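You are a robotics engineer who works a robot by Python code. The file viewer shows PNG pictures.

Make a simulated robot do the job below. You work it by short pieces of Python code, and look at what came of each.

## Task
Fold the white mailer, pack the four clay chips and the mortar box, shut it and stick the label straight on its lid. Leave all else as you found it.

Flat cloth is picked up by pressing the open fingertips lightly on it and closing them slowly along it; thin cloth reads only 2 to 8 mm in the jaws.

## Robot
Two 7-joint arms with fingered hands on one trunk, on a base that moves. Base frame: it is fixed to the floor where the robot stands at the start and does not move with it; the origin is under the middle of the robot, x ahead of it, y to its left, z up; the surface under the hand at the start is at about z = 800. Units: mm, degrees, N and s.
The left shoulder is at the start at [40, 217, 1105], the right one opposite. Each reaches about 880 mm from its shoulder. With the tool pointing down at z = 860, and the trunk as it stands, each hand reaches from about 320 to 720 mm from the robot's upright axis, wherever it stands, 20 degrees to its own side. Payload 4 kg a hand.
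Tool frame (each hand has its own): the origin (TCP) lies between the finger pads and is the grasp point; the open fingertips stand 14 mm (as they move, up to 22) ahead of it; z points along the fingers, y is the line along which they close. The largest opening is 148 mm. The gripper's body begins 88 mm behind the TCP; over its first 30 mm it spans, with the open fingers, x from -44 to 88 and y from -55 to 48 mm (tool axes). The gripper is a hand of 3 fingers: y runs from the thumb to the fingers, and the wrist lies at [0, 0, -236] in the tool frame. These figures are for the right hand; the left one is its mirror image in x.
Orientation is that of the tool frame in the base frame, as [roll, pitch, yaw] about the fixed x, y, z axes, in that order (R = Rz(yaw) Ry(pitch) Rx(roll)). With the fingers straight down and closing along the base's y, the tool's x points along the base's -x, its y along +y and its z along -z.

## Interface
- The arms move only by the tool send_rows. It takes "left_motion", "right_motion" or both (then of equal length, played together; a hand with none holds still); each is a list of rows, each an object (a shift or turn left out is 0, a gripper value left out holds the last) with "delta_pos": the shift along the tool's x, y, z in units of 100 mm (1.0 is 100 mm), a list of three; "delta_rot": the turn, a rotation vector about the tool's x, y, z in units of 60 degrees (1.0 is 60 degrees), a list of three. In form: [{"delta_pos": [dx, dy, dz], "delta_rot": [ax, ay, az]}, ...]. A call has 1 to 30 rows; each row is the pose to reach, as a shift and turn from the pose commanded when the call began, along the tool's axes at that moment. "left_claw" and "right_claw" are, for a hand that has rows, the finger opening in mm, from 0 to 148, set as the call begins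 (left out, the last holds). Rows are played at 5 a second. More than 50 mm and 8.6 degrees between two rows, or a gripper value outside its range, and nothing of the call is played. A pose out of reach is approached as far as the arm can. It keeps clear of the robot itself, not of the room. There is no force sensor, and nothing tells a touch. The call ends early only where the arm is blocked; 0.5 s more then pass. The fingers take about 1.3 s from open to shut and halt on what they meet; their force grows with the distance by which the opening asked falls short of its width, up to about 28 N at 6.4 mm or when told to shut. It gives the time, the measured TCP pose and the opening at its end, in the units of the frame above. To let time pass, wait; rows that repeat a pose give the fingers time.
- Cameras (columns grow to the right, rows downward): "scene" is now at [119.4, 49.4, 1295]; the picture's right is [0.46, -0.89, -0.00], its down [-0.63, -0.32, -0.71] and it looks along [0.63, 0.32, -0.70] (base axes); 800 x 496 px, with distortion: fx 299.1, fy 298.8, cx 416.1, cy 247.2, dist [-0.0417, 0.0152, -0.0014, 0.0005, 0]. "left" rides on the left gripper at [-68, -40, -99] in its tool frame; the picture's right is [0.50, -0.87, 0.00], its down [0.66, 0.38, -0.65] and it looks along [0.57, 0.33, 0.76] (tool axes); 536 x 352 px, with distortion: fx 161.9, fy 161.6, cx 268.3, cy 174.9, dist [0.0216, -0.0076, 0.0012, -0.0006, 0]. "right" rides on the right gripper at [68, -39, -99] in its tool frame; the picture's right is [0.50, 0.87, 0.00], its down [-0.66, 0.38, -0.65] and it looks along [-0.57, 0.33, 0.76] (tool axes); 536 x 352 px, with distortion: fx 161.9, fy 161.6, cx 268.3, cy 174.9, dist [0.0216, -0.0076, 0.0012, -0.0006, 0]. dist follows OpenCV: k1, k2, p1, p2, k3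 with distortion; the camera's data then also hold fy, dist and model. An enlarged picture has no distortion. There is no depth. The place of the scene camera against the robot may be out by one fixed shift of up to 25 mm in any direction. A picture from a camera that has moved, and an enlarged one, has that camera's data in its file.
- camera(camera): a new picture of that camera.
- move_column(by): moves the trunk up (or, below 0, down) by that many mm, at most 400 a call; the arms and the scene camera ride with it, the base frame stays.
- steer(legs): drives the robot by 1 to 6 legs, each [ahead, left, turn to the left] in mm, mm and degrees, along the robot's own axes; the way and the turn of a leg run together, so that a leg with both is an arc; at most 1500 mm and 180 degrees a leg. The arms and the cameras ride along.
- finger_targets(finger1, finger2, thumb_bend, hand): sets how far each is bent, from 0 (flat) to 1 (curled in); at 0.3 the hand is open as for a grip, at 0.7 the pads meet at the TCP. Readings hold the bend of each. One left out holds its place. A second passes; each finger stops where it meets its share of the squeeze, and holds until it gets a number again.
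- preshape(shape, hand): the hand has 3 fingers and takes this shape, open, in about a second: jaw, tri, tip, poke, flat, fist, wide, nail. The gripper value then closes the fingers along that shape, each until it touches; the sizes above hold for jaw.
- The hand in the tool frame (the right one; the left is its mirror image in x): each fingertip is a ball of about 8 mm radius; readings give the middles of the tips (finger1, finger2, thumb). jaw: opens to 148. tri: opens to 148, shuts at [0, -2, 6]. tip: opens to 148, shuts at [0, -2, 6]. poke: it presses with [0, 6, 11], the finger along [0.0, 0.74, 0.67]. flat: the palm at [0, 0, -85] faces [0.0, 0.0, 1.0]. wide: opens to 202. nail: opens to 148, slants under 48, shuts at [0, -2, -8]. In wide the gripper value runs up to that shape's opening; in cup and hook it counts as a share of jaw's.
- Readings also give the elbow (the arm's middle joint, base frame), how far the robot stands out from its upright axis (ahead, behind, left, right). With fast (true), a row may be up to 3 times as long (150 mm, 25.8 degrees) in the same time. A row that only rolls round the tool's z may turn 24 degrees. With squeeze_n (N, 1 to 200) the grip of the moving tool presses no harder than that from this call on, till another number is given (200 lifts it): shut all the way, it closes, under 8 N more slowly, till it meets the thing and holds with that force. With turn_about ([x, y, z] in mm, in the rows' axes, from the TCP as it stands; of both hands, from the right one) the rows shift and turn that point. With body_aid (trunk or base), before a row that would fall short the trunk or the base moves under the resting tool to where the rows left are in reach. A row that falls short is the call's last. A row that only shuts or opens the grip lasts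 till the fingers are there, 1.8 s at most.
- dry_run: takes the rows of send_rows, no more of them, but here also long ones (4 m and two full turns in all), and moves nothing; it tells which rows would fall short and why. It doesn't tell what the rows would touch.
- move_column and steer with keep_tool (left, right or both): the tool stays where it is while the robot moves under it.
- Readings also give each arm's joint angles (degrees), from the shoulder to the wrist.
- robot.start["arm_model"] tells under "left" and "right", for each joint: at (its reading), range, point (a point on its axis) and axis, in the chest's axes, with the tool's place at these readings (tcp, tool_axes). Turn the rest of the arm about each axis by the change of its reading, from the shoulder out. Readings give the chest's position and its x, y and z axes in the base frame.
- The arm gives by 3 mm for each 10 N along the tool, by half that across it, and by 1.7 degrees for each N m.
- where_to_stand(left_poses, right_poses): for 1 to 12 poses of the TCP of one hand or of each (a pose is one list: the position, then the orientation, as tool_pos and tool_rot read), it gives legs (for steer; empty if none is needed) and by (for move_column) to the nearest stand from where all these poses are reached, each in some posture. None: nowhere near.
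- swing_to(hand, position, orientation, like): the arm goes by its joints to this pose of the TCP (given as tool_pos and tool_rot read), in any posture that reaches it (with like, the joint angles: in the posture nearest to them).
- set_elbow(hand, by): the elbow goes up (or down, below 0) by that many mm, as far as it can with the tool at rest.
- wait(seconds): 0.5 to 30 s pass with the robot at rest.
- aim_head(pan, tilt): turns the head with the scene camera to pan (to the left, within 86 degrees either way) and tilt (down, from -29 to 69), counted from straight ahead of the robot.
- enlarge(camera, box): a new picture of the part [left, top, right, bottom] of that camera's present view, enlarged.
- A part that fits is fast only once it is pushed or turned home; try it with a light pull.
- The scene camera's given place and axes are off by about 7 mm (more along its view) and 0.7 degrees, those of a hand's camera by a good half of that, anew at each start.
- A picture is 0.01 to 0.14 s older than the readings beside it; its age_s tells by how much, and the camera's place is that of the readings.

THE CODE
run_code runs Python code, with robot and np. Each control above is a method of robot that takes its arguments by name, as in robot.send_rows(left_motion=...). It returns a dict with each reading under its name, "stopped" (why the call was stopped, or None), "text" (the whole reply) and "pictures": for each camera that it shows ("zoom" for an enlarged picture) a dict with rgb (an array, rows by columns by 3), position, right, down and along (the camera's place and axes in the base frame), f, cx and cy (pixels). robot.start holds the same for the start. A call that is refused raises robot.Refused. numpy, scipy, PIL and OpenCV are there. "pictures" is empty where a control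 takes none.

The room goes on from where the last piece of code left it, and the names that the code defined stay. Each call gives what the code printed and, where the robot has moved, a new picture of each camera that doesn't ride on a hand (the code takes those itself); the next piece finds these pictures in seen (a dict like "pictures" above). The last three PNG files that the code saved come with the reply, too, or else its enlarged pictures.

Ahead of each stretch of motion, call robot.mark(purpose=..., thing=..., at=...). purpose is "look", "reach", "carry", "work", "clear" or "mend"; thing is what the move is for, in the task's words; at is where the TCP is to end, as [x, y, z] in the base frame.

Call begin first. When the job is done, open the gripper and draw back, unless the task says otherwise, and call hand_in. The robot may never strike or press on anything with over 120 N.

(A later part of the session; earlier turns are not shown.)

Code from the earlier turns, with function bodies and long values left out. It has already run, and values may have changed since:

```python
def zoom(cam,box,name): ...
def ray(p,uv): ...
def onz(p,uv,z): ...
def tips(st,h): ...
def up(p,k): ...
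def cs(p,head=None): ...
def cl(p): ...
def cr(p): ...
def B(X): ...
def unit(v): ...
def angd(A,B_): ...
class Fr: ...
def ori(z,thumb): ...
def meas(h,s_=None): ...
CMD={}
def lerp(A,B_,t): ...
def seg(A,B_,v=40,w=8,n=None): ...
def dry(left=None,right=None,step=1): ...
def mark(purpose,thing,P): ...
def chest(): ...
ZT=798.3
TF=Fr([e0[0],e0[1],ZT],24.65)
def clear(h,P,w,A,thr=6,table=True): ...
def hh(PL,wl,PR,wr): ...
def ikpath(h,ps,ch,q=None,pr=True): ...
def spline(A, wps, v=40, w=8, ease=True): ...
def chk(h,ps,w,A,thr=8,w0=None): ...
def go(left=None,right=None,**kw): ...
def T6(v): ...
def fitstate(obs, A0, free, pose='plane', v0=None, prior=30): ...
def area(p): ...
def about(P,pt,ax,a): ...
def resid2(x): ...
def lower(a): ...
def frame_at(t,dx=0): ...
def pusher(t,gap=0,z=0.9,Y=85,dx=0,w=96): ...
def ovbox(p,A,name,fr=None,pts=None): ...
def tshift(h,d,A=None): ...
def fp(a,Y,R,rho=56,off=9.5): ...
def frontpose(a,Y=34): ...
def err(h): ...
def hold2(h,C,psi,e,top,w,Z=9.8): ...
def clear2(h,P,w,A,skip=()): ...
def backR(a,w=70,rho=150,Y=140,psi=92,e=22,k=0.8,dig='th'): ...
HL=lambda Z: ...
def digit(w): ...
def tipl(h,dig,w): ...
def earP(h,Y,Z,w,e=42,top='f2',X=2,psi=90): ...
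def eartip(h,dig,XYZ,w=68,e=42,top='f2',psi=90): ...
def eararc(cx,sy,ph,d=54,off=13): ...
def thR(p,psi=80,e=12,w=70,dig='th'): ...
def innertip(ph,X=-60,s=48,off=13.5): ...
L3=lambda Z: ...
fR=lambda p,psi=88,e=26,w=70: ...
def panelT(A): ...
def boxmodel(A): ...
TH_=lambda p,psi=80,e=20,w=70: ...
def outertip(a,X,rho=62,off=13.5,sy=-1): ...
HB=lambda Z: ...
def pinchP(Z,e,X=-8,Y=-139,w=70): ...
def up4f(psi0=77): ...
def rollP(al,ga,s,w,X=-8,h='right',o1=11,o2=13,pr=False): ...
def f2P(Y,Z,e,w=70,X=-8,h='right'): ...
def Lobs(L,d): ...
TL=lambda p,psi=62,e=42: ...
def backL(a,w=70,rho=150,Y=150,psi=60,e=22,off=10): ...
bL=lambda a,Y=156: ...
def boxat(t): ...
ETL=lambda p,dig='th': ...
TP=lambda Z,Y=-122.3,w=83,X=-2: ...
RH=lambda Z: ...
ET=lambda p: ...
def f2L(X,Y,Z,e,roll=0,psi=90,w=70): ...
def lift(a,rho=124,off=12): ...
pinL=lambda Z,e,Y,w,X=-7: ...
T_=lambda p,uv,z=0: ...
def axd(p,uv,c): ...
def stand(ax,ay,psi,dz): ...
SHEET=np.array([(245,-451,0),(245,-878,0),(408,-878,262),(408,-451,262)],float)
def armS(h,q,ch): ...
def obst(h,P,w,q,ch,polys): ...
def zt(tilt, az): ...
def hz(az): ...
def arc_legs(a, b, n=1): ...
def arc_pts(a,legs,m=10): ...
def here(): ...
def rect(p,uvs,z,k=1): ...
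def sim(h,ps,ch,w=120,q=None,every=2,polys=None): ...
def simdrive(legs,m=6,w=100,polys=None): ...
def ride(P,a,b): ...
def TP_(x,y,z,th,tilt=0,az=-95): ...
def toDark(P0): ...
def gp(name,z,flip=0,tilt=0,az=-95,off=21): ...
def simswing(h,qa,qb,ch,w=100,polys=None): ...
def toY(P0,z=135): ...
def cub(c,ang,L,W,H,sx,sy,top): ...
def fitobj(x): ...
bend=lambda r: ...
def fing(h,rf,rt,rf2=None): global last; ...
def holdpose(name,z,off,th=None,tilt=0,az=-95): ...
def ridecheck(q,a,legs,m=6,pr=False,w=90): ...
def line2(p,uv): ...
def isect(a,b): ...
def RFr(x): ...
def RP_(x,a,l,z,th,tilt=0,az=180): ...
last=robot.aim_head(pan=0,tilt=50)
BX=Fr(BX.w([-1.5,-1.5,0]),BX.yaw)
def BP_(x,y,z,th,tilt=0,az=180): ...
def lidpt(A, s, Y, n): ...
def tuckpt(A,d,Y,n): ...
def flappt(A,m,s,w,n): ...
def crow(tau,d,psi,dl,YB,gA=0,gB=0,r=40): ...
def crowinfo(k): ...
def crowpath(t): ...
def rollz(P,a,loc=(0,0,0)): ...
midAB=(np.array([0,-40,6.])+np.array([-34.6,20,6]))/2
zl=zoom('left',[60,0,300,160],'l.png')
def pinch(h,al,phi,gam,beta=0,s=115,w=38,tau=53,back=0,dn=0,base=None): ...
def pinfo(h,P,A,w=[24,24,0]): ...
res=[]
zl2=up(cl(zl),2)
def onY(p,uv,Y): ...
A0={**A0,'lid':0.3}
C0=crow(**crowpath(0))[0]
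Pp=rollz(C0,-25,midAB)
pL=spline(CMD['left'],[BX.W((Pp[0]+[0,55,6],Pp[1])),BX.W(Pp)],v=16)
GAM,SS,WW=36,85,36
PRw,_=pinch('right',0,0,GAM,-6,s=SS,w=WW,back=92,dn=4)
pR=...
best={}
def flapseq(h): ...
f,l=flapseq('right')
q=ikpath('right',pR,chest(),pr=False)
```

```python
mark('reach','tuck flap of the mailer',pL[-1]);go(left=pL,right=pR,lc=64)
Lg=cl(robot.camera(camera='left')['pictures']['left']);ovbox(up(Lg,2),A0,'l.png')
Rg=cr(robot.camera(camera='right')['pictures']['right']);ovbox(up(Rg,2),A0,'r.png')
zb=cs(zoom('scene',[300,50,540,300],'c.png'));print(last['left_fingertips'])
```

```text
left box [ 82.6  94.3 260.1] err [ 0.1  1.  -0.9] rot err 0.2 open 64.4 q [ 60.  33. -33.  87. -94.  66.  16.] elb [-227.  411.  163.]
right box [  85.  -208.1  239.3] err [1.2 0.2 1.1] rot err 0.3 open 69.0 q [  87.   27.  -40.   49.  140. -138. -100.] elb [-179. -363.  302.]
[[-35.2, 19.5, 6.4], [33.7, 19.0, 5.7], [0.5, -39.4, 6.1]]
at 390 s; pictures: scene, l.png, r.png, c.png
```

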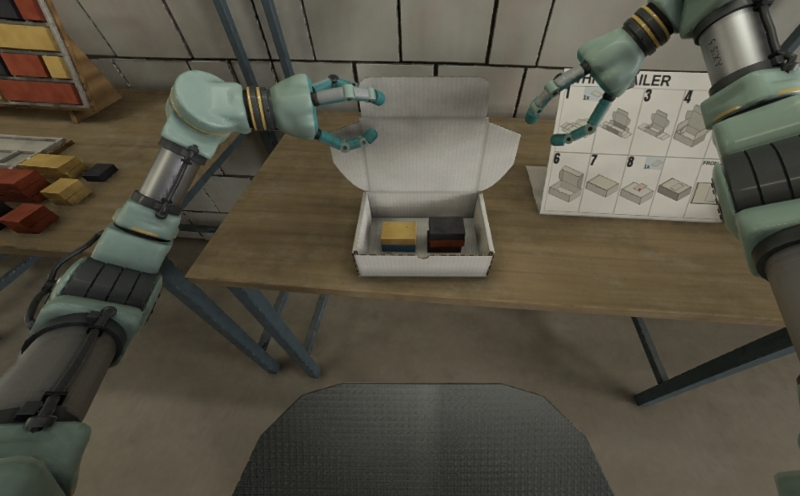

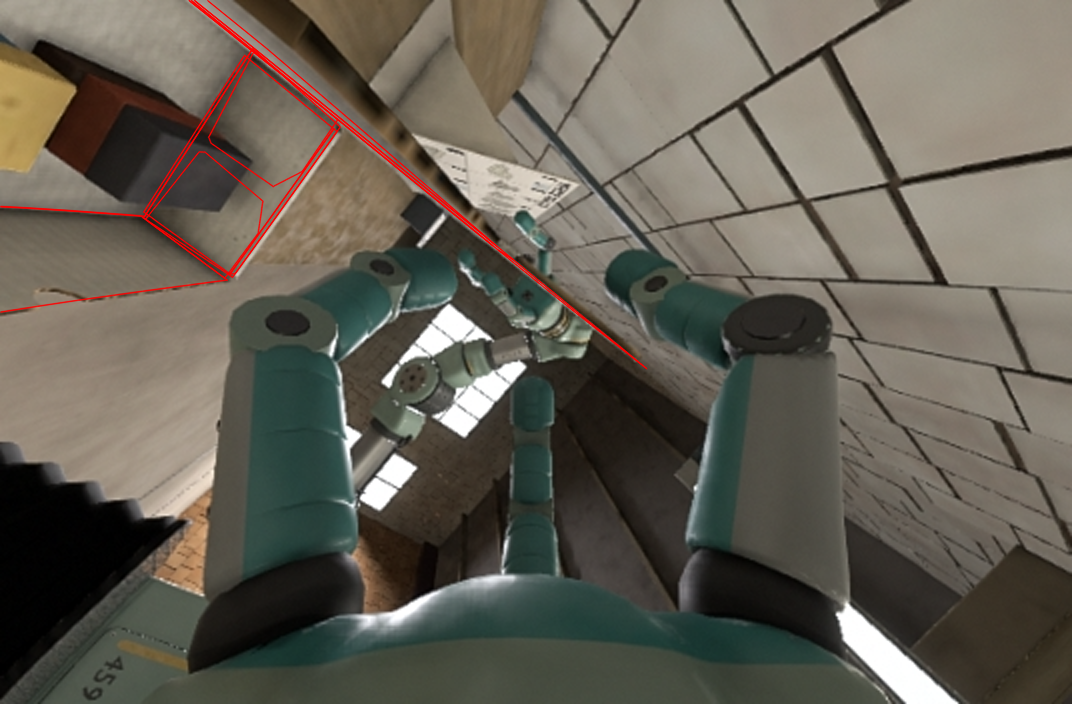

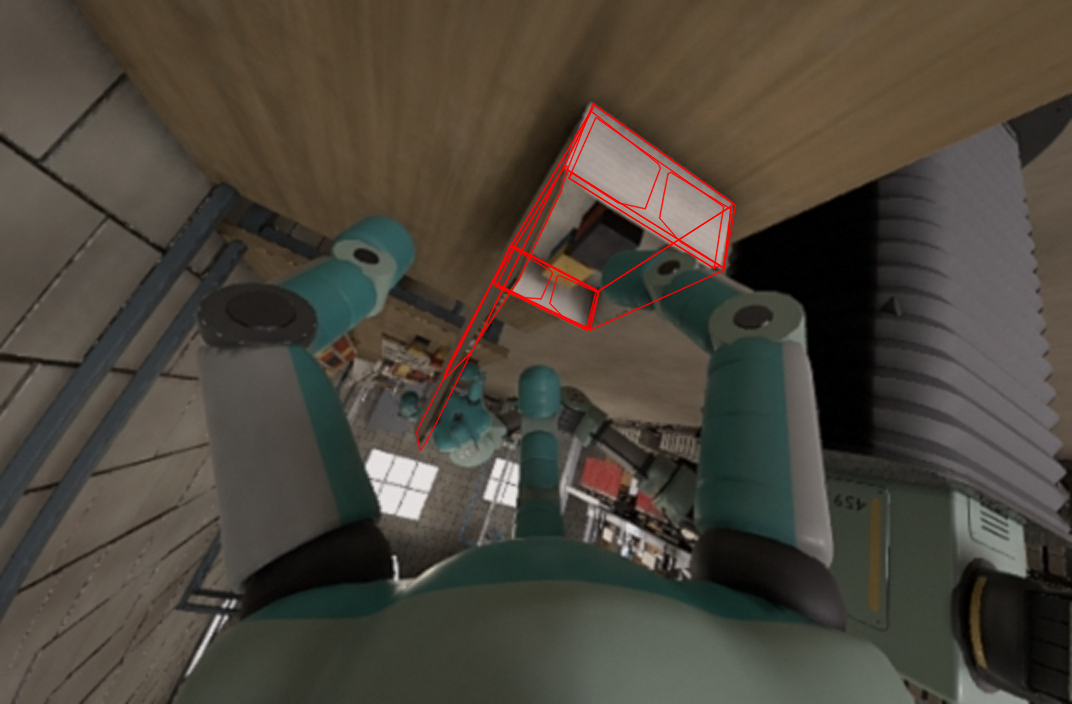

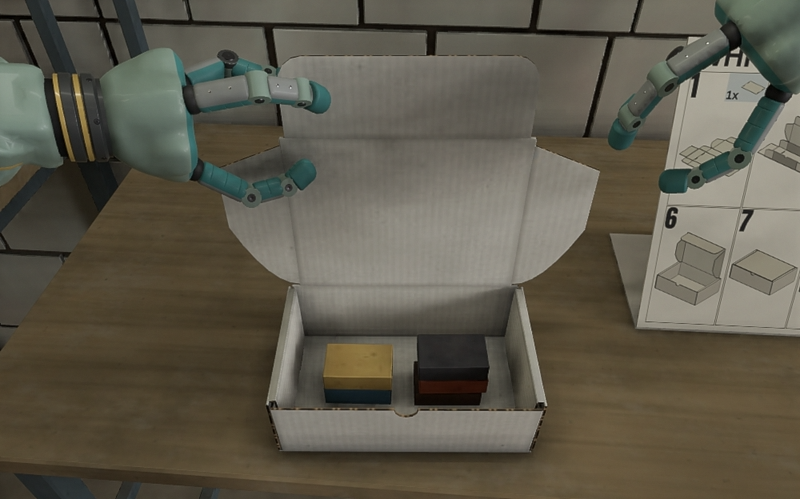

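```python
b0=BX.l(onz(zb,np.array([448,405.]),ZT+2)[0]);o=BX.l(np.array(zb['position']));v=BX.R.T@ray(zb,np.array([452,368.]))[0];print('stack foot',b0.round(),'top',(o+v*(b0[0]-o[0])/v[0]).round(1))
b0=BX.l(onz(zb,np.array([358,403.]),ZT+2)[0]);v=BX.R.T@ray(zb,np.array([358,377.]))[0];print('mortar foot',b0.round(),'top',(o+v*(b0[0]-o[0])/v[0]).round(1))
ts=np.linspace(0,1,17)
T1=[BX.W(crow(**crowpath(t),gA=0.5)[0]) for t in ts]
p=seg(CMD['left'],T1[0],w=8.4)+T1[1:8]
r=dry(left=p+T1[8:]);assert 'every row is in reach' in r['text']
mark('work','fold the tuck flap',T1[-1]);go(left=p)
Ah={**A0,'tuck':112*ts[7]}
Rg=cr(zoom('right',[170,40,390,260],'r.png'));ovbox(up(Rg,2),Ah,'r.png')
zb=cs(zoom('scene',[300,50,540,300],'c.png'));ovbox(zb,Ah,'c.png');print(last['left_fingertips'])
```

```text
stack foot [-22. -44.   2.] top [-21.5 -43.5  59.9]
mortar foot [-19.  52.   2.] top [-19.   50.4  43.6]
every row is in reach
left fingertips at the last pose, as now bent (base frame): [[300.0, 522.0, 994.0], [267.0, 471.0, 961.0], [288.0, 460.0, 1025.0]]
left box [ 57.4  91.7 238. ] err [ 0.6  1.2 -1.5] rot err 1.0 open 63.3 q [  56.   40.  -38.  103. -108.   53.  -25.] elb [-257.  444.  153.]
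right box [  85.1 -208.2  239.1] err [1.3 0.2 0.9] rot err 0.3 open 69.0 q [  87.   27.  -40.   49.  140. -138. -100.] elb [-179. -363.  302.]
[[-30.4, 19.9, 5.6], [33.7, 19.0, 5.7], [0.5, -39.4, 6.1]]
at 393 s; pictures: scene, r.png, c.png
```

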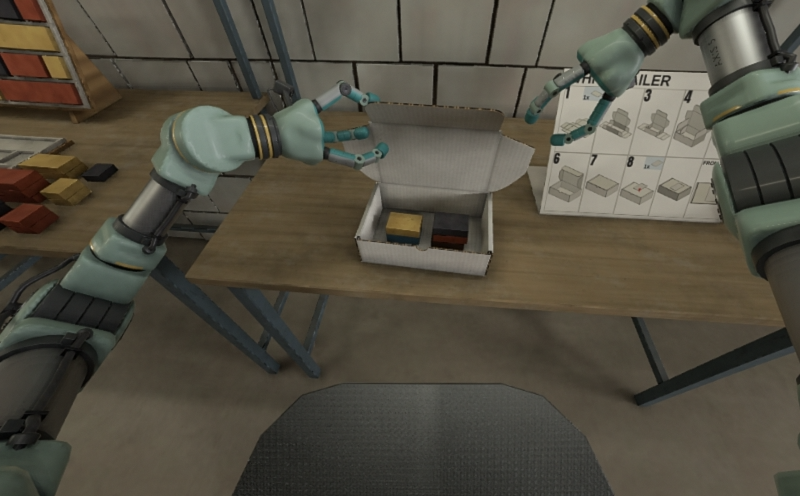

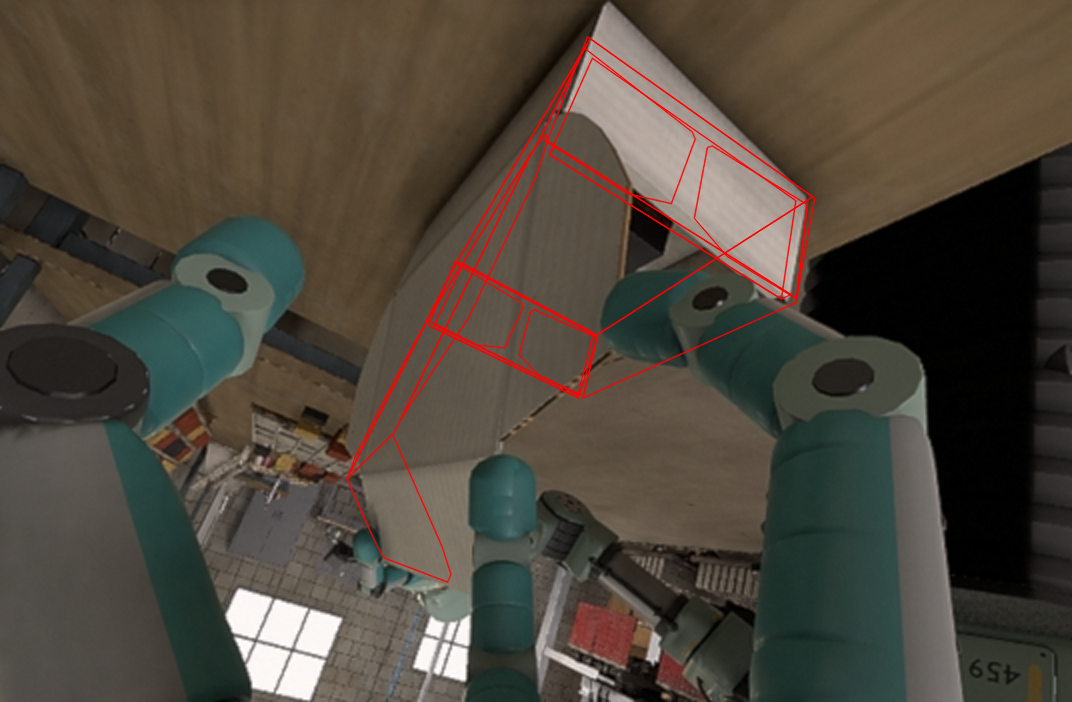

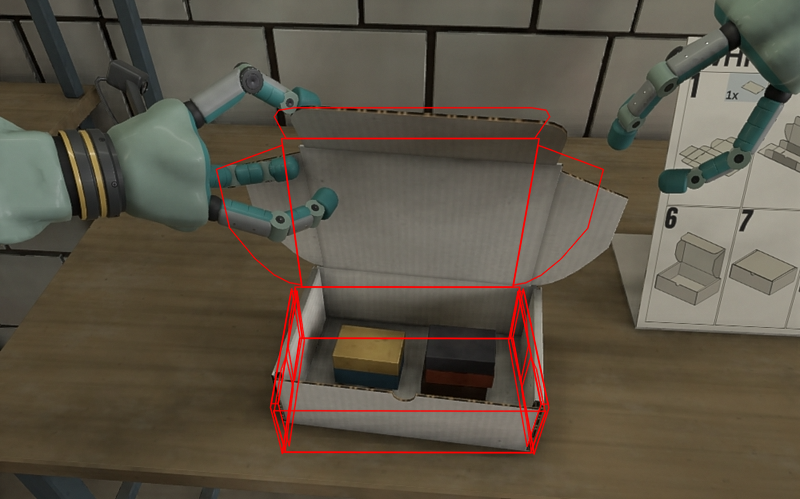

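```python
Rg2=up(Rg,2)
obs=[(zb,(533,451),'base',(-81.3,-124,0)),(zb,(541,407),'F',(-154.3,-124)),(zb,(273,375),'F',(-154.3,124)),(zb,(288,422),'base',(-81.3,124,0)),(zb,(404,389),'F',(-154.3,0)),
 (zb,(322,265),'lid',(154.3,115)),(zb,(533,284),'lid',(154.3,-115)),(zb,(327,320),'base',(80,118)),(zb,(301,146),'lid',(315,114)),(zb,(562,163),'lid',(315,-114)),
 (zb,(628,198),'dR',(286.5,-179.5)),(zb,(612,243),'dR',(226,-179.5)),(zb,(543,121),'tuck',(384,-92)),
 (Rg2,(607,2),'base',(81,-126,0)),(Rg2,(812,200),'base',(-81,-126,0)),(Rg2,(795,298),'F',(-154.3,-124)),(Rg2,(632,192),'dR',(226,-179.5)),(Rg2,(620,275),'dR',(286.5,-179.5)),(Rg2,(502,445),'lid',(315,-114)),(Rg2,(363,475),'lid',(315,114))]
obs=[(p,np.array(u,float),n,m) for p,u,n,m in obs]
Af,v=fitstate(obs,{**A0,'tuck':40,'lid':10},['lid','tuck','B','dR'],'full')
ovbox(zb,Af,'c.png');Lg=cl(robot.camera(camera='left')['pictures']['left']);ovbox(up(Lg,2),Af,'l.png')
Ti=np.linalg.inv(panelT(Af)['lid']);Tt=np.linalg.inv(panelT(Af)['tuck'])
for t in tips(last,'left'): x=np.r_[BX.l(t),1];print('lid frame',((Ti@x)[:3]-[154.3,0,.9]).round(1),'tuck frame',((Tt@x)[:3]-[315,0,.9]).round(1))
print(clear('left',BX.L(meas('left')),[58,64,64],Af,thr=6))
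```

```text
res mm [ 4.4  1.8  3.5  0.4  3.   4.2  1.9  2.2  1.7  1.8  2.7  2.6  5.5  3.2  4.6  6.9  2.9 26.5  6.2  1.5]
pose [ 18.6 -10.    1.1  -0.4   0.4  -8.2] {'lid': 19.6, 'tuck': 24.2, 'B': 83.7, 'dR': 2.2}
lid frame [147.9 122.3  10.8] tuck frame [ -7.2 122.3  15.1]
lid frame [164.4  80.6  56.6] tuck frame [26.6 80.6 50.1]
lid frame [209.1  95.3   8.6] tuck frame [ 47.7  95.3 -12. ]
{'lid': ('f1T', 3.0), 'tuck': ('thT', 3.7), 'dL': ('f1T', 0.0)}
at 393 s; pictures: c.png, l.png
```

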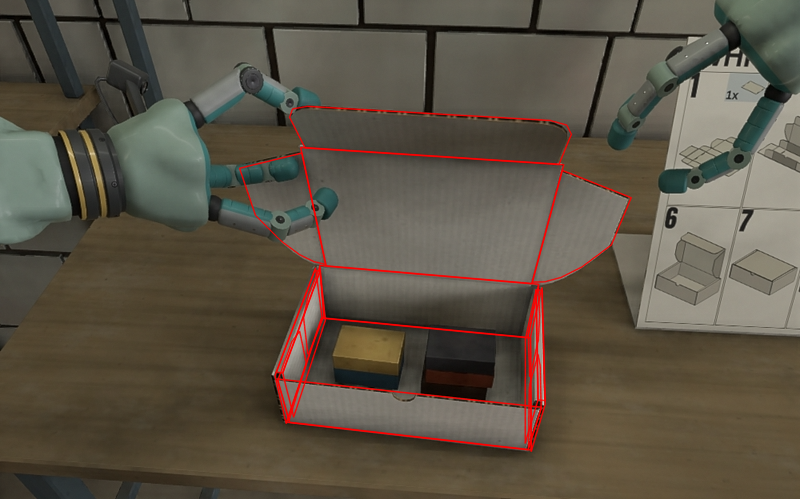

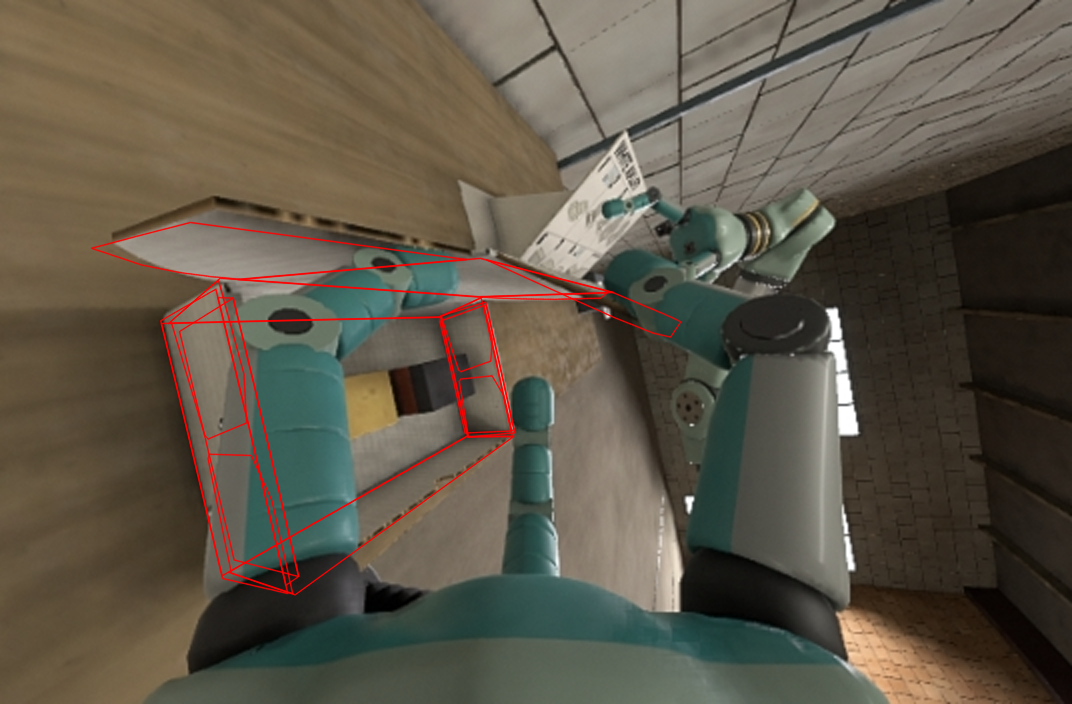

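```python
BX=Fr(BX.w([v[0],v[1],0]),BX.yaw+v[5]);Af={k:x for k,x in Af.items() if k!='T'};print(TF.l(BX.w([0,0,0])).round(),BX.yaw-TF.yaw)
print('stack top',[BX.l(onz(zb,np.array(u),ZT+60)[0]).round() for u in [(427,328),(495,332),(494,366),(425,361)]])
print(clear('right',BX.L(CMD['right']),[56,56,103],Af,40))
def cluster(h,pt,z,thumb,w=8,nrm=(0,0,1),gap=0):
    # pose whose lowest fingertip(s) stand gap above the plane through pt with normal nrm
    R=ori(z,thumb);T=np.array([R@tipl(h,d,w) for d in ('f1','f2','th')]);n=unit(nrm);hh_=T@n;m=hh_<hh_.min()+1.5
    return (np.array(pt,float)+n*(9.5+gap)-T[m].mean(0),R)
zR=zt(33,225);Pst=cluster('right',(0,-44,60),zR,hz(45))
Pab=(Pst[0]+[0,0,22],Pst[1]);C_=BX.L(CMD['right'])
pR=spline(CMD['right'],[BX.W((C_[0]+[-10,-28,22],C_[1])),BX.W(lerp((np.array([-30,-205,225.]),C_[1]),(np.array([-30,-205,225.]),Pst[1]),.4)),BX.W((np.array([-22,-80,130.]),Pst[1])),BX.W(Pab)],v=38)
for A_ in (Af,{**Af,'lid':8,'tuck':12}):
    best={}
    for i,P in enumerate(pR):
        wi=[max(8,56-23*i),max(8,56-23*i),max(8,103-23*i)]
        for k,x in clear('right',BX.L(P),wi,A_,25).items():
            if k not in best or x[1]<best[k][1]: best[k]=(*x,i)
    print(len(pR),best)
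print('pressing',[clear('right',Pst,8,{**Af,'lid':10,'tuck':t},40) for t in (60,112)])
sim('right',pR,chest(),w=60,every=3,polys={'sheet':SHEET});dry(right=pR+[BX.W(Pst)])
A0={**A0,'lid':8,'B':85}
print([hh(crow(**crowpath(t))[0],64,Pst,8) for t in (0.3,.7,1)])
```

```text
[ 143. -192.    0.] -3.475005067244375
stack top [array([18., -8., 60.]), array([ 23., -79.,  60.]), array([-26., -80.,  60.]), array([-29., -12.,  60.])]
{'dR': ('f1T', 30.1)}
11 {'lid': ('cam', -2.5, 10), 'tuck': ('cam', 1.2, 10), 'dR': ('cam', -2.1, 10)}
11 {}
pressing [{'F': ('f2p', 30.1), 'FR': ('f1p', 33.3), 'BR': ('f1p', 32.0), 'lid': ('cam', 23.4), 'tuck': ('cam', 35.3), 'dR': ('cam', 23.5), 'oR': ('f1p', 26.1), 'sR': ('f1p', 21.5), 'iR': ('f1p', 21.5)}, {'F': ('f2p', 30.1), 'FR': ('f1p', 33.3), 'BR': ('f1p', 32.0), 'lid': ('cam', 23.4), 'tuck': ('cam', -0.9), 'dR': ('cam', 23.5), 'oR': ('f1p', 26.1), 'sR': ('f1p', 21.5), 'iR': ('f1p', 21.5)}]
   0 [ 213. -410.  260.] [  89.   29.  -42.   47.  146. -142.  -98.] 0.0 elb [ -32. -571.  317.]
   3 [ 119. -401.  235.] [  76.   42.  -38.   92.  144. -134.  -91.] 0.0 elb [ -75. -646.  254.]
   6 [  95. -342.  180.] [  65.   36.  -34.  113.  127. -134.  -95.] 0.0 elb [ -70. -614.  193.]
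   9 [ 123. -258.  120.] [  56.   20.  -34.  113.  102. -137. -108.] 0.0 elb [ -63. -520.  121.]
   10 [ 142. -235.  100.] [  53.   15.  -33.  108.   94. -134. -115.] 0.0 elb [ -65. -489.  105.]
right 11 maxerr 0.0 {'sheet': ('thp', 121, 0)}
every row is in reach
right fingertips at the last pose, as now bent (base frame): [[346.0, 314.0, 862.0], [289.0, 340.0, 861.0], [344.0, 387.0, 904.0]]
[('f2T', 'thp', 119.6), ('f2T', 'thp', 111.4), ('f2T', 'thp', 110.0)]
at 393 s; pictures: scene
```

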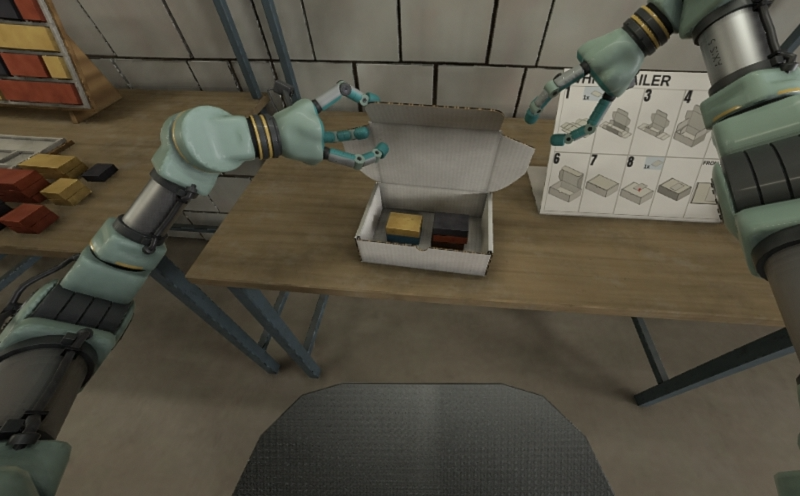

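```python
zR=zt(39,195);Pst=cluster('right',(-5,-44,60),zR,hz(12));Pab=(Pst[0]+[-3,0,18],Pst[1])
pR=spline(CMD['right'],[BX.W((C_[0]+[-10,-28,22],C_[1])),BX.W(lerp((np.array([-40,-200,220.]),C_[1]),(np.array([-40,-200,220.]),Pst[1]),.4)),BX.W((np.array([-38,-80,128.]),Pst[1])),BX.W(Pab)],v=38)
for A_ in (Af,{**Af,'lid':8,'tuck':12}):
    best={}
    for i,P in enumerate(pR):
        wi=[max(8,56-23*i),max(8,56-23*i),max(8,103-23*i)]
        for k,x in clear('right',BX.L(P),wi,A_,25).items():
            if k not in best or x[1]<best[k][1]: best[k]=(*x,i)
    print(len(pR),best)
print('pressing',[clear('right',Pst,8,{**Af,'lid':10,'tuck':t},30) for t in (60,112)])
Ppr=(Pst[0]+[0,0,-5],Pst[1]);pR+=[BX.W((Pst[0]+[0,0,5],Pst[1])),BX.W(Pst),BX.W(Ppr)]
pL=[rollz(CMD['left'],-a,midAB) for a in (7,14,20)]
print(clear('left',BX.L(pL[-1]),64,Af,10),clear('left',BX.L(pL[-1]),64,{**Af,'lid':10,'tuck':12},10))
dry(left=pL,right=pR);ikpath('right',pR,chest())
```

```text
11 {}
11 {}
pressing [{'F': ('f2p', 29.4), 'FR': ('f1p', 27.1), 'oR': ('f1p', 28.8), 'sR': ('f1p', 23.3), 'iR': ('f1p', 23.3)}, {'F': ('f2p', 29.4), 'FR': ('f1p', 27.1), 'oR': ('f1p', 28.8), 'sR': ('f1p', 23.3), 'iR': ('f1p', 23.3)}]
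{'lid': ('f1T', 7.0), 'dL': ('f1T', 6.7)} {}
every row is in reach
left fingertips at the last pose, as now bent (base frame): [[300.0, 503.0, 1012.0], [274.0, 446.0, 1039.0], [309.0, 490.0, 1078.0]]
right fingertips at the last pose, as now bent (base frame): [[326.0, 304.0, 854.0], [292.0, 355.0, 857.0], [361.0, 361.0, 904.0]]
    0 [  89.   29.  -42.   47.  146. -142.  -98.] 0.0 elbow [-152. -389.  317.]
    1 [  84.   36.  -41.   68.  143. -137.  -92.] 0.0 elbow [-168. -430.  288.]
    3 [  77.   44.  -39.   98.  138. -129.  -81.] 0.0 elbow [-194. -474.  255.]
    7 [  70.   34.  -52.  127.  109. -133.  -58.] 0.0 elbow [-173. -416.  208.]
    10 [  63.   20.  -59.  116.   83. -133.  -65.] 0.0 elbow [-168. -331.  152.]
    13 [  60.   20.  -59.  115.   78. -129.  -69.] 0.0 elbow [-177. -332.  134.]
at 393 s; pictures: scene
```

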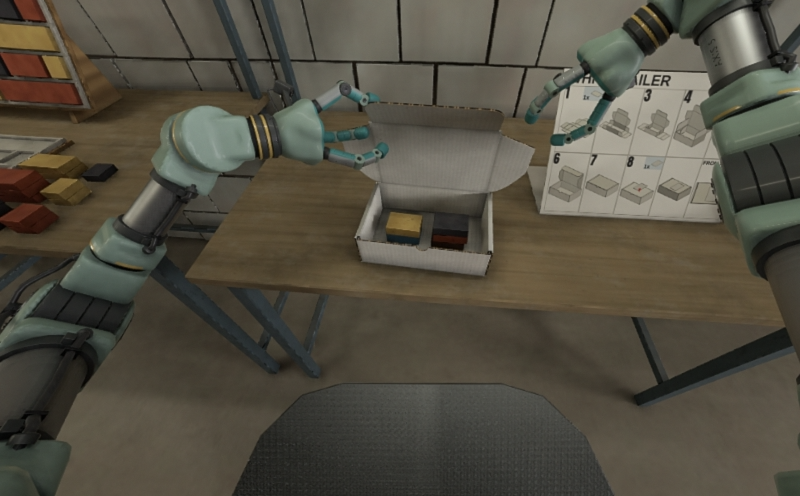

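```python
Ppr=(Pst[0]+[1.3,0.3,-4.5],Pst[1]);pR[-1]=BX.W(Ppr)
mark('mend','hold the mailer down after it slid',BX.W(Ppr));go(left=pL,right=pR,rc=8)
Lg=cl(robot.camera(camera='left')['pictures']['left']);An={**Af,'lid':10,'tuck':12};ovbox(up(Lg,2),An,'l.png')
zb=cs(zoom('scene',[300,50,540,300],'c.png'));ovbox(zb,An,'c.png');print(last['left_fingertips'],last['right_fingertips'])
```

```text
left box [ 24.1 103.6 245.2] err [ 1.2  1.1 -0.8] rot err 0.2 open 63.7 q [  55.   37.  -34.  103. -111.   56.   -6.] elb [-332.  398.  149.]
right box [ -3.9 -43.4  80. ] err [-1.2  0.5  6.6] rot err 0.5 open 7.7 q [  59.   20.  -57.  116.   79. -132.  -68.] elb [-180. -330.  136.]
[[-34.5, 19.6, 5.4], [34.9, 19.3, 6.5], [0.4, -41.0, 6.0]] [[7.7, 4.0, 5.1], [-8.8, 4.8, 5.0], [0.2, -11.9, 5.2]]
at 397 s; pictures: scene, l.png, c.png
```

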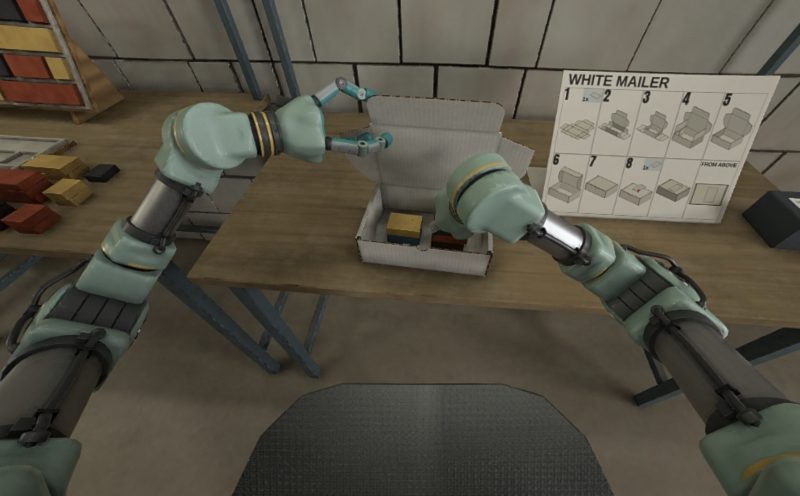

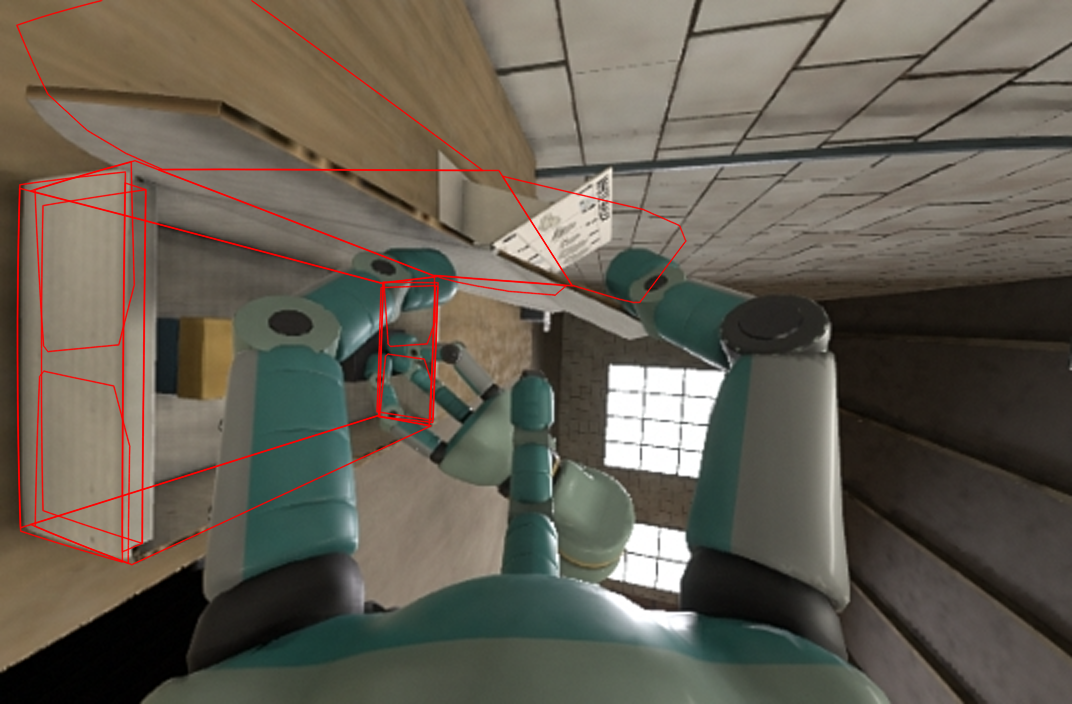

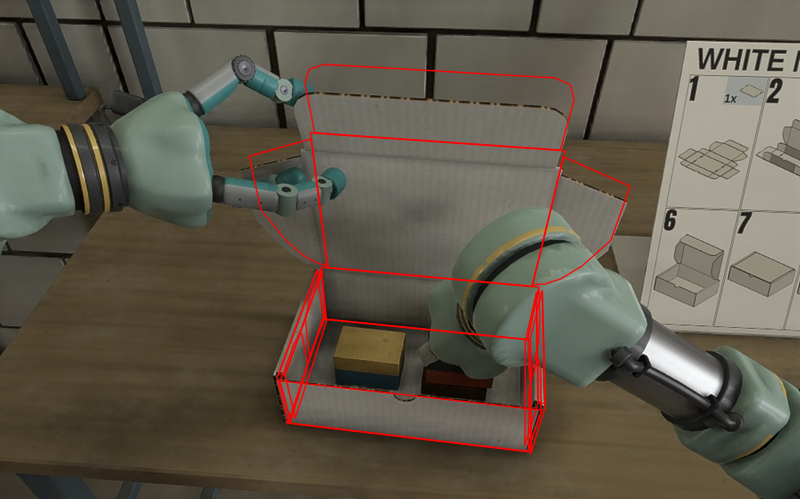

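```python
L2=up(Lg,2)
obs=[(zb,(533,451),'base',(-81.3,-124,0)),(zb,(288,423),'base',(-81.3,124,0)),(zb,(323,266),'lid',(154.3,115)),(zb,(302,150),'lid',(315,114)),(zb,(560,167),'lid',(315,-114)),(zb,(627,202),'dR',(286.5,-179.5)),(zb,(546,107),'tuck',(384,-92)),(zb,(318,93),'tuck',(384,92)),
 (L2,(492,248),'lid',(315,114)),(L2,(222,105),'dL',(286.5,179.5)),(L2,(28,91),'dL',(226,179.5)),(L2,(22,186),'base',(81,126,0)),(L2,(22,528),'base',(-81,126,0))]
obs=[(p,np.array(u,float),n,m) for p,u,n,m in obs]
An,v=fitstate(obs,{**Af,'tuck':8,'lid':20},['lid','tuck','B','dL'],'plane');ovbox(L2,An,'l.png')
def crow2(lid,**k):
    global A0
    sv=A0;A0={**A0,'lid':lid}
    try: return crowinfo(k)
    finally: A0=sv
A0={**A0,'B':84}
def cp(t): return dict(lid=float(np.interp(t,[0,.45,1],[17,9,8])),tau=12+104*t,d=np.interp(t,[0,.4,1],[48,53,52]),psi=np.interp(t,[0,.5,1],[27,35,41]),dl=np.interp(t,[0,.5,1],[10,13,21]),YB=np.interp(t,[0,.5,1],[86,72,66]))
for t in np.linspace(0,1,7):
    k=cp(t);P,s_,a,o=crow2(**k);print(round(k['tau']),'sA',round(s_),'YA',round(a[1]),P[0].round(),o,hh(P,64,BX.L(CMD['right']),8))
P0=crow2(**cp(0))[0];C_=BX.L(CMD['left']);print((P0[0]-C_[0]).round(),angd(P0[1],C_[1]))
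```

```text
res mm [3.4 2.9 7.1 3.8 5.2 6.2 8.3 2.7 0.4 2.3 5.2 2.3 3.5]
pose [ 0.5 -1.3  0.   0.   0.   0. ] {'lid': 12.2, 'tuck': 14.9, 'B': 88.6, 'dL': -1.5}
12 sA 143 YA 102 [ 30.  91. 243.] {'lid': ('f1m', 3.9), 'tuck': ('thm', 0.6), 'dL': ('f1m', 2.3)} ('f2d', 'palm', 112.7)
29 sA 144 YA 105 [ 32.  90. 240.] {'lid': ('f1m', 4.9), 'tuck': ('thm', 2.7), 'dL': ('f1m', 1.2)} ('f2d', 'palm', 108.9)
47 sA 146 YA 108 [ 35.  90. 236.] {'lid': ('f1m', 6.9), 'tuck': ('thm', 4.9), 'dL': ('f1m', 0.4)} ('f2d', 'palm', 108.2)
64 sA 145 YA 110 [ 38.  91. 228.] {'lid': ('f1m', 8.6), 'tuck': ('thm', 7.6), 'dL': ('f1m', 0.2)} ('f2d', 'palm', 111.0)
81 sA 143 YA 114 [ 38.  94. 217.] {'lid': ('f1m', 11.1), 'tuck': ('thm', 11.4), 'dL': ('f1m', 0.2)} ('f2d', 'palm', 118.6)
99 sA 136 YA 115 [ 39.  96. 205.] {'lid': ('f1m', 11.7), 'tuck': ('thm', 15.2), 'dL': ('f1m', 0.5)} ('f2T', 'thp', 122.3)
116 sA 121 YA 115 [ 40.  95. 191.] {'lid': ('f1m', 12.0), 'tuck': ('thm', 18.2), 'dL': ('f1m', 0.9)} ('thT', 'palm', 119.3)
[  7. -12.  -3.] 13.788095918839645
at 397 s; pictures: l.png
```

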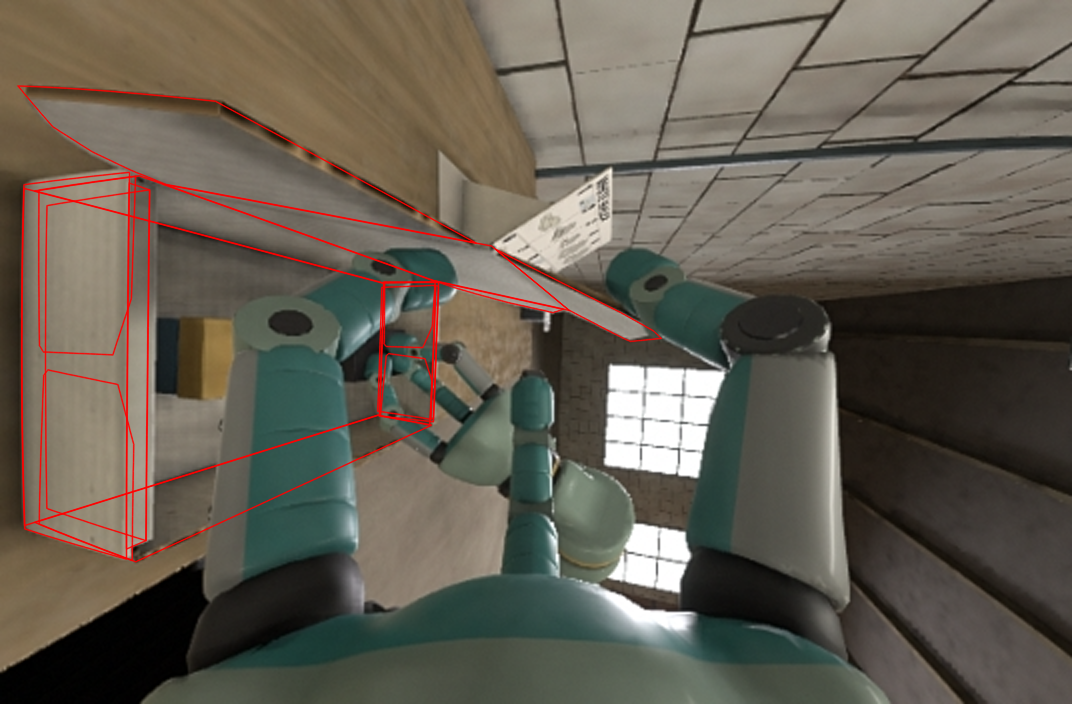

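```python
ts=np.linspace(0,1,16);T1=[BX.W(crow2(**cp(t))[0]) for t in ts]
Pm_=rollz(T1[0],-11,midAB);p=[Pm_,rollz(T1[0],-5,midAB)]+T1[:10]
r=dry(left=p+T1[10:]);assert 'every row is in reach' in r['text']
mark('work','fold the tuck flap',T1[-1]);go(left=p);k=cp(ts[9]);Ah={**A0,'lid':k['lid'],'tuck':k['tau']};print(k)
Lg=cl(robot.camera(camera='left')['pictures']['left']);ovbox(up(Lg,2),Ah,'l.png')
zb=cs(zoom('scene',[300,50,540,300],'c.png'));ovbox(zb,Ah,'c.png');print(last['left_fingertips'])
```

```text
every row is in reach
left fingertips at the last pose, as now bent (base frame): [[333.0, 512.0, 991.0], [294.0, 471.0, 951.0], [312.0, 451.0, 1017.0]]
left box [ 36.7  93.5 220.5] err [-0.8  0.3 -1.2] rot err 0.9 open 65.0 q [  58.   36.  -40.   97. -104.   56.  -64.] elb [-321.  394.  156.]
right box [ -2.1 -43.1  82.1] err [0.6 0.8 8.7] rot err 0.7 open 7.8 q [  59.   20.  -57.  116.   79. -132.  -68.] elb [-180. -330.  136.]
{'lid': 8.727272727272727, 'tau': np.float64(74.4), 'd': np.float64(52.666666666666664), 'psi': np.float64(36.2), 'dl': np.float64(14.6), 'YB': np.float64(70.8)}
[[-38.5, 14.3, 5.0], [34.9, 19.3, 6.5], [-0.7, -40.2, 6.7]]
at 401 s; pictures: scene, l.png, c.png
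```

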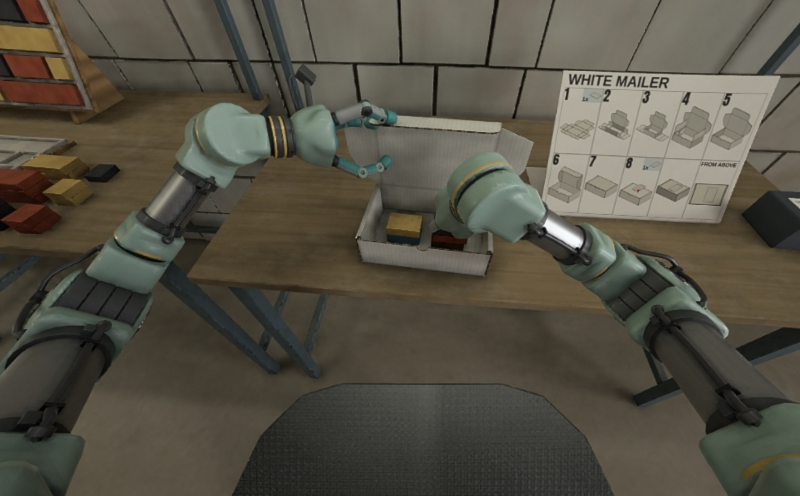

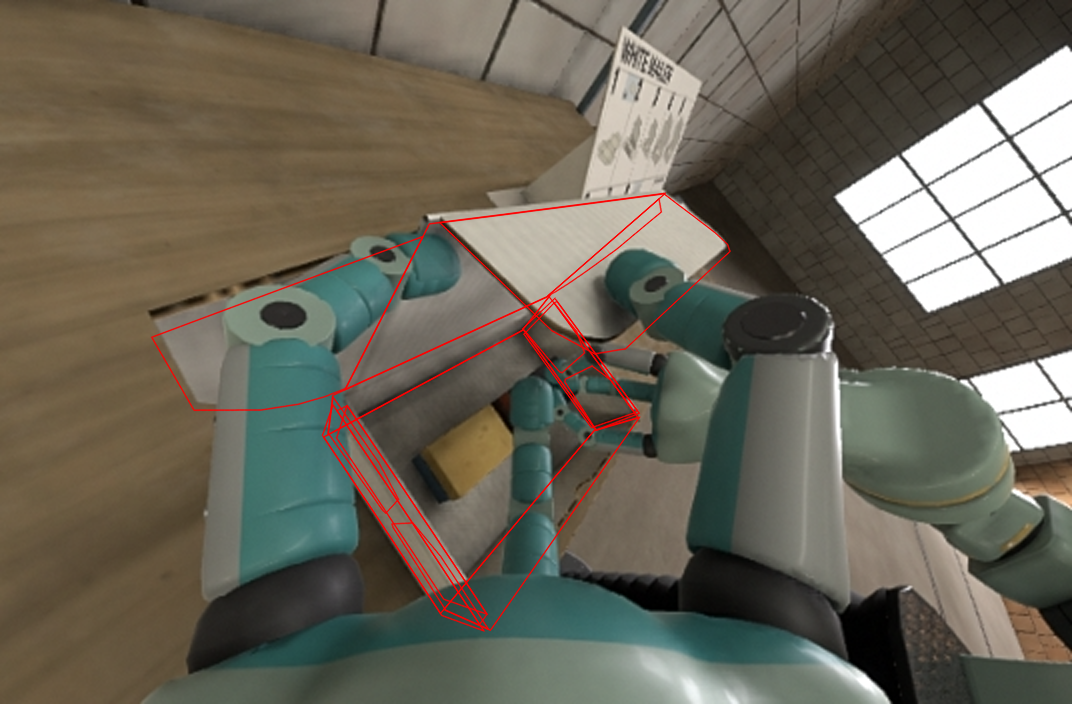

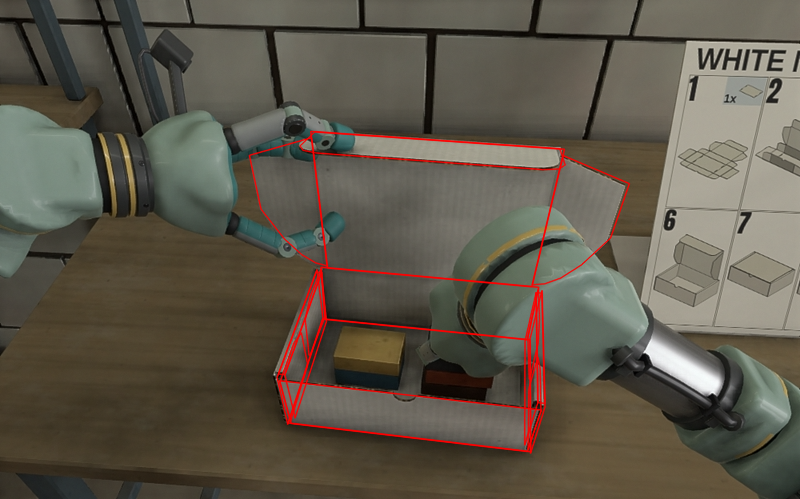

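```python
go(left=T1[10:]);k=cp(1);Ah={**A0,'lid':k['lid'],'tuck':k['tau']}
Lg=cl(robot.camera(camera='left')['pictures']['left']);ovbox(up(Lg,2),Ah,'l.png')
zb=cs(zoom('scene',[300,50,540,300],'c.png'));ovbox(zb,Ah,'c.png');print(last['left_fingertips'])
```

```text
left box [ 40.7  96.4 192.4] err [0.2 1.5 1.7] rot err 0.6 open 65.3 q [  60.   38.  -46.   99. -114.   55.  -65.] elb [-321.  401.  166.]
right box [ -3.9 -43.3  82.2] err [-1.1  0.6  8.8] rot err 0.7 open 8.8 q [  59.   20.  -57.  116.   79. -132.  -68.] elb [-180. -330.  136.]
[[-34.9, 24.5, 5.9], [34.9, 19.3, 6.5], [-0.7, -40.2, 6.7]]
at 402 s; pictures: scene, l.png, c.png
```

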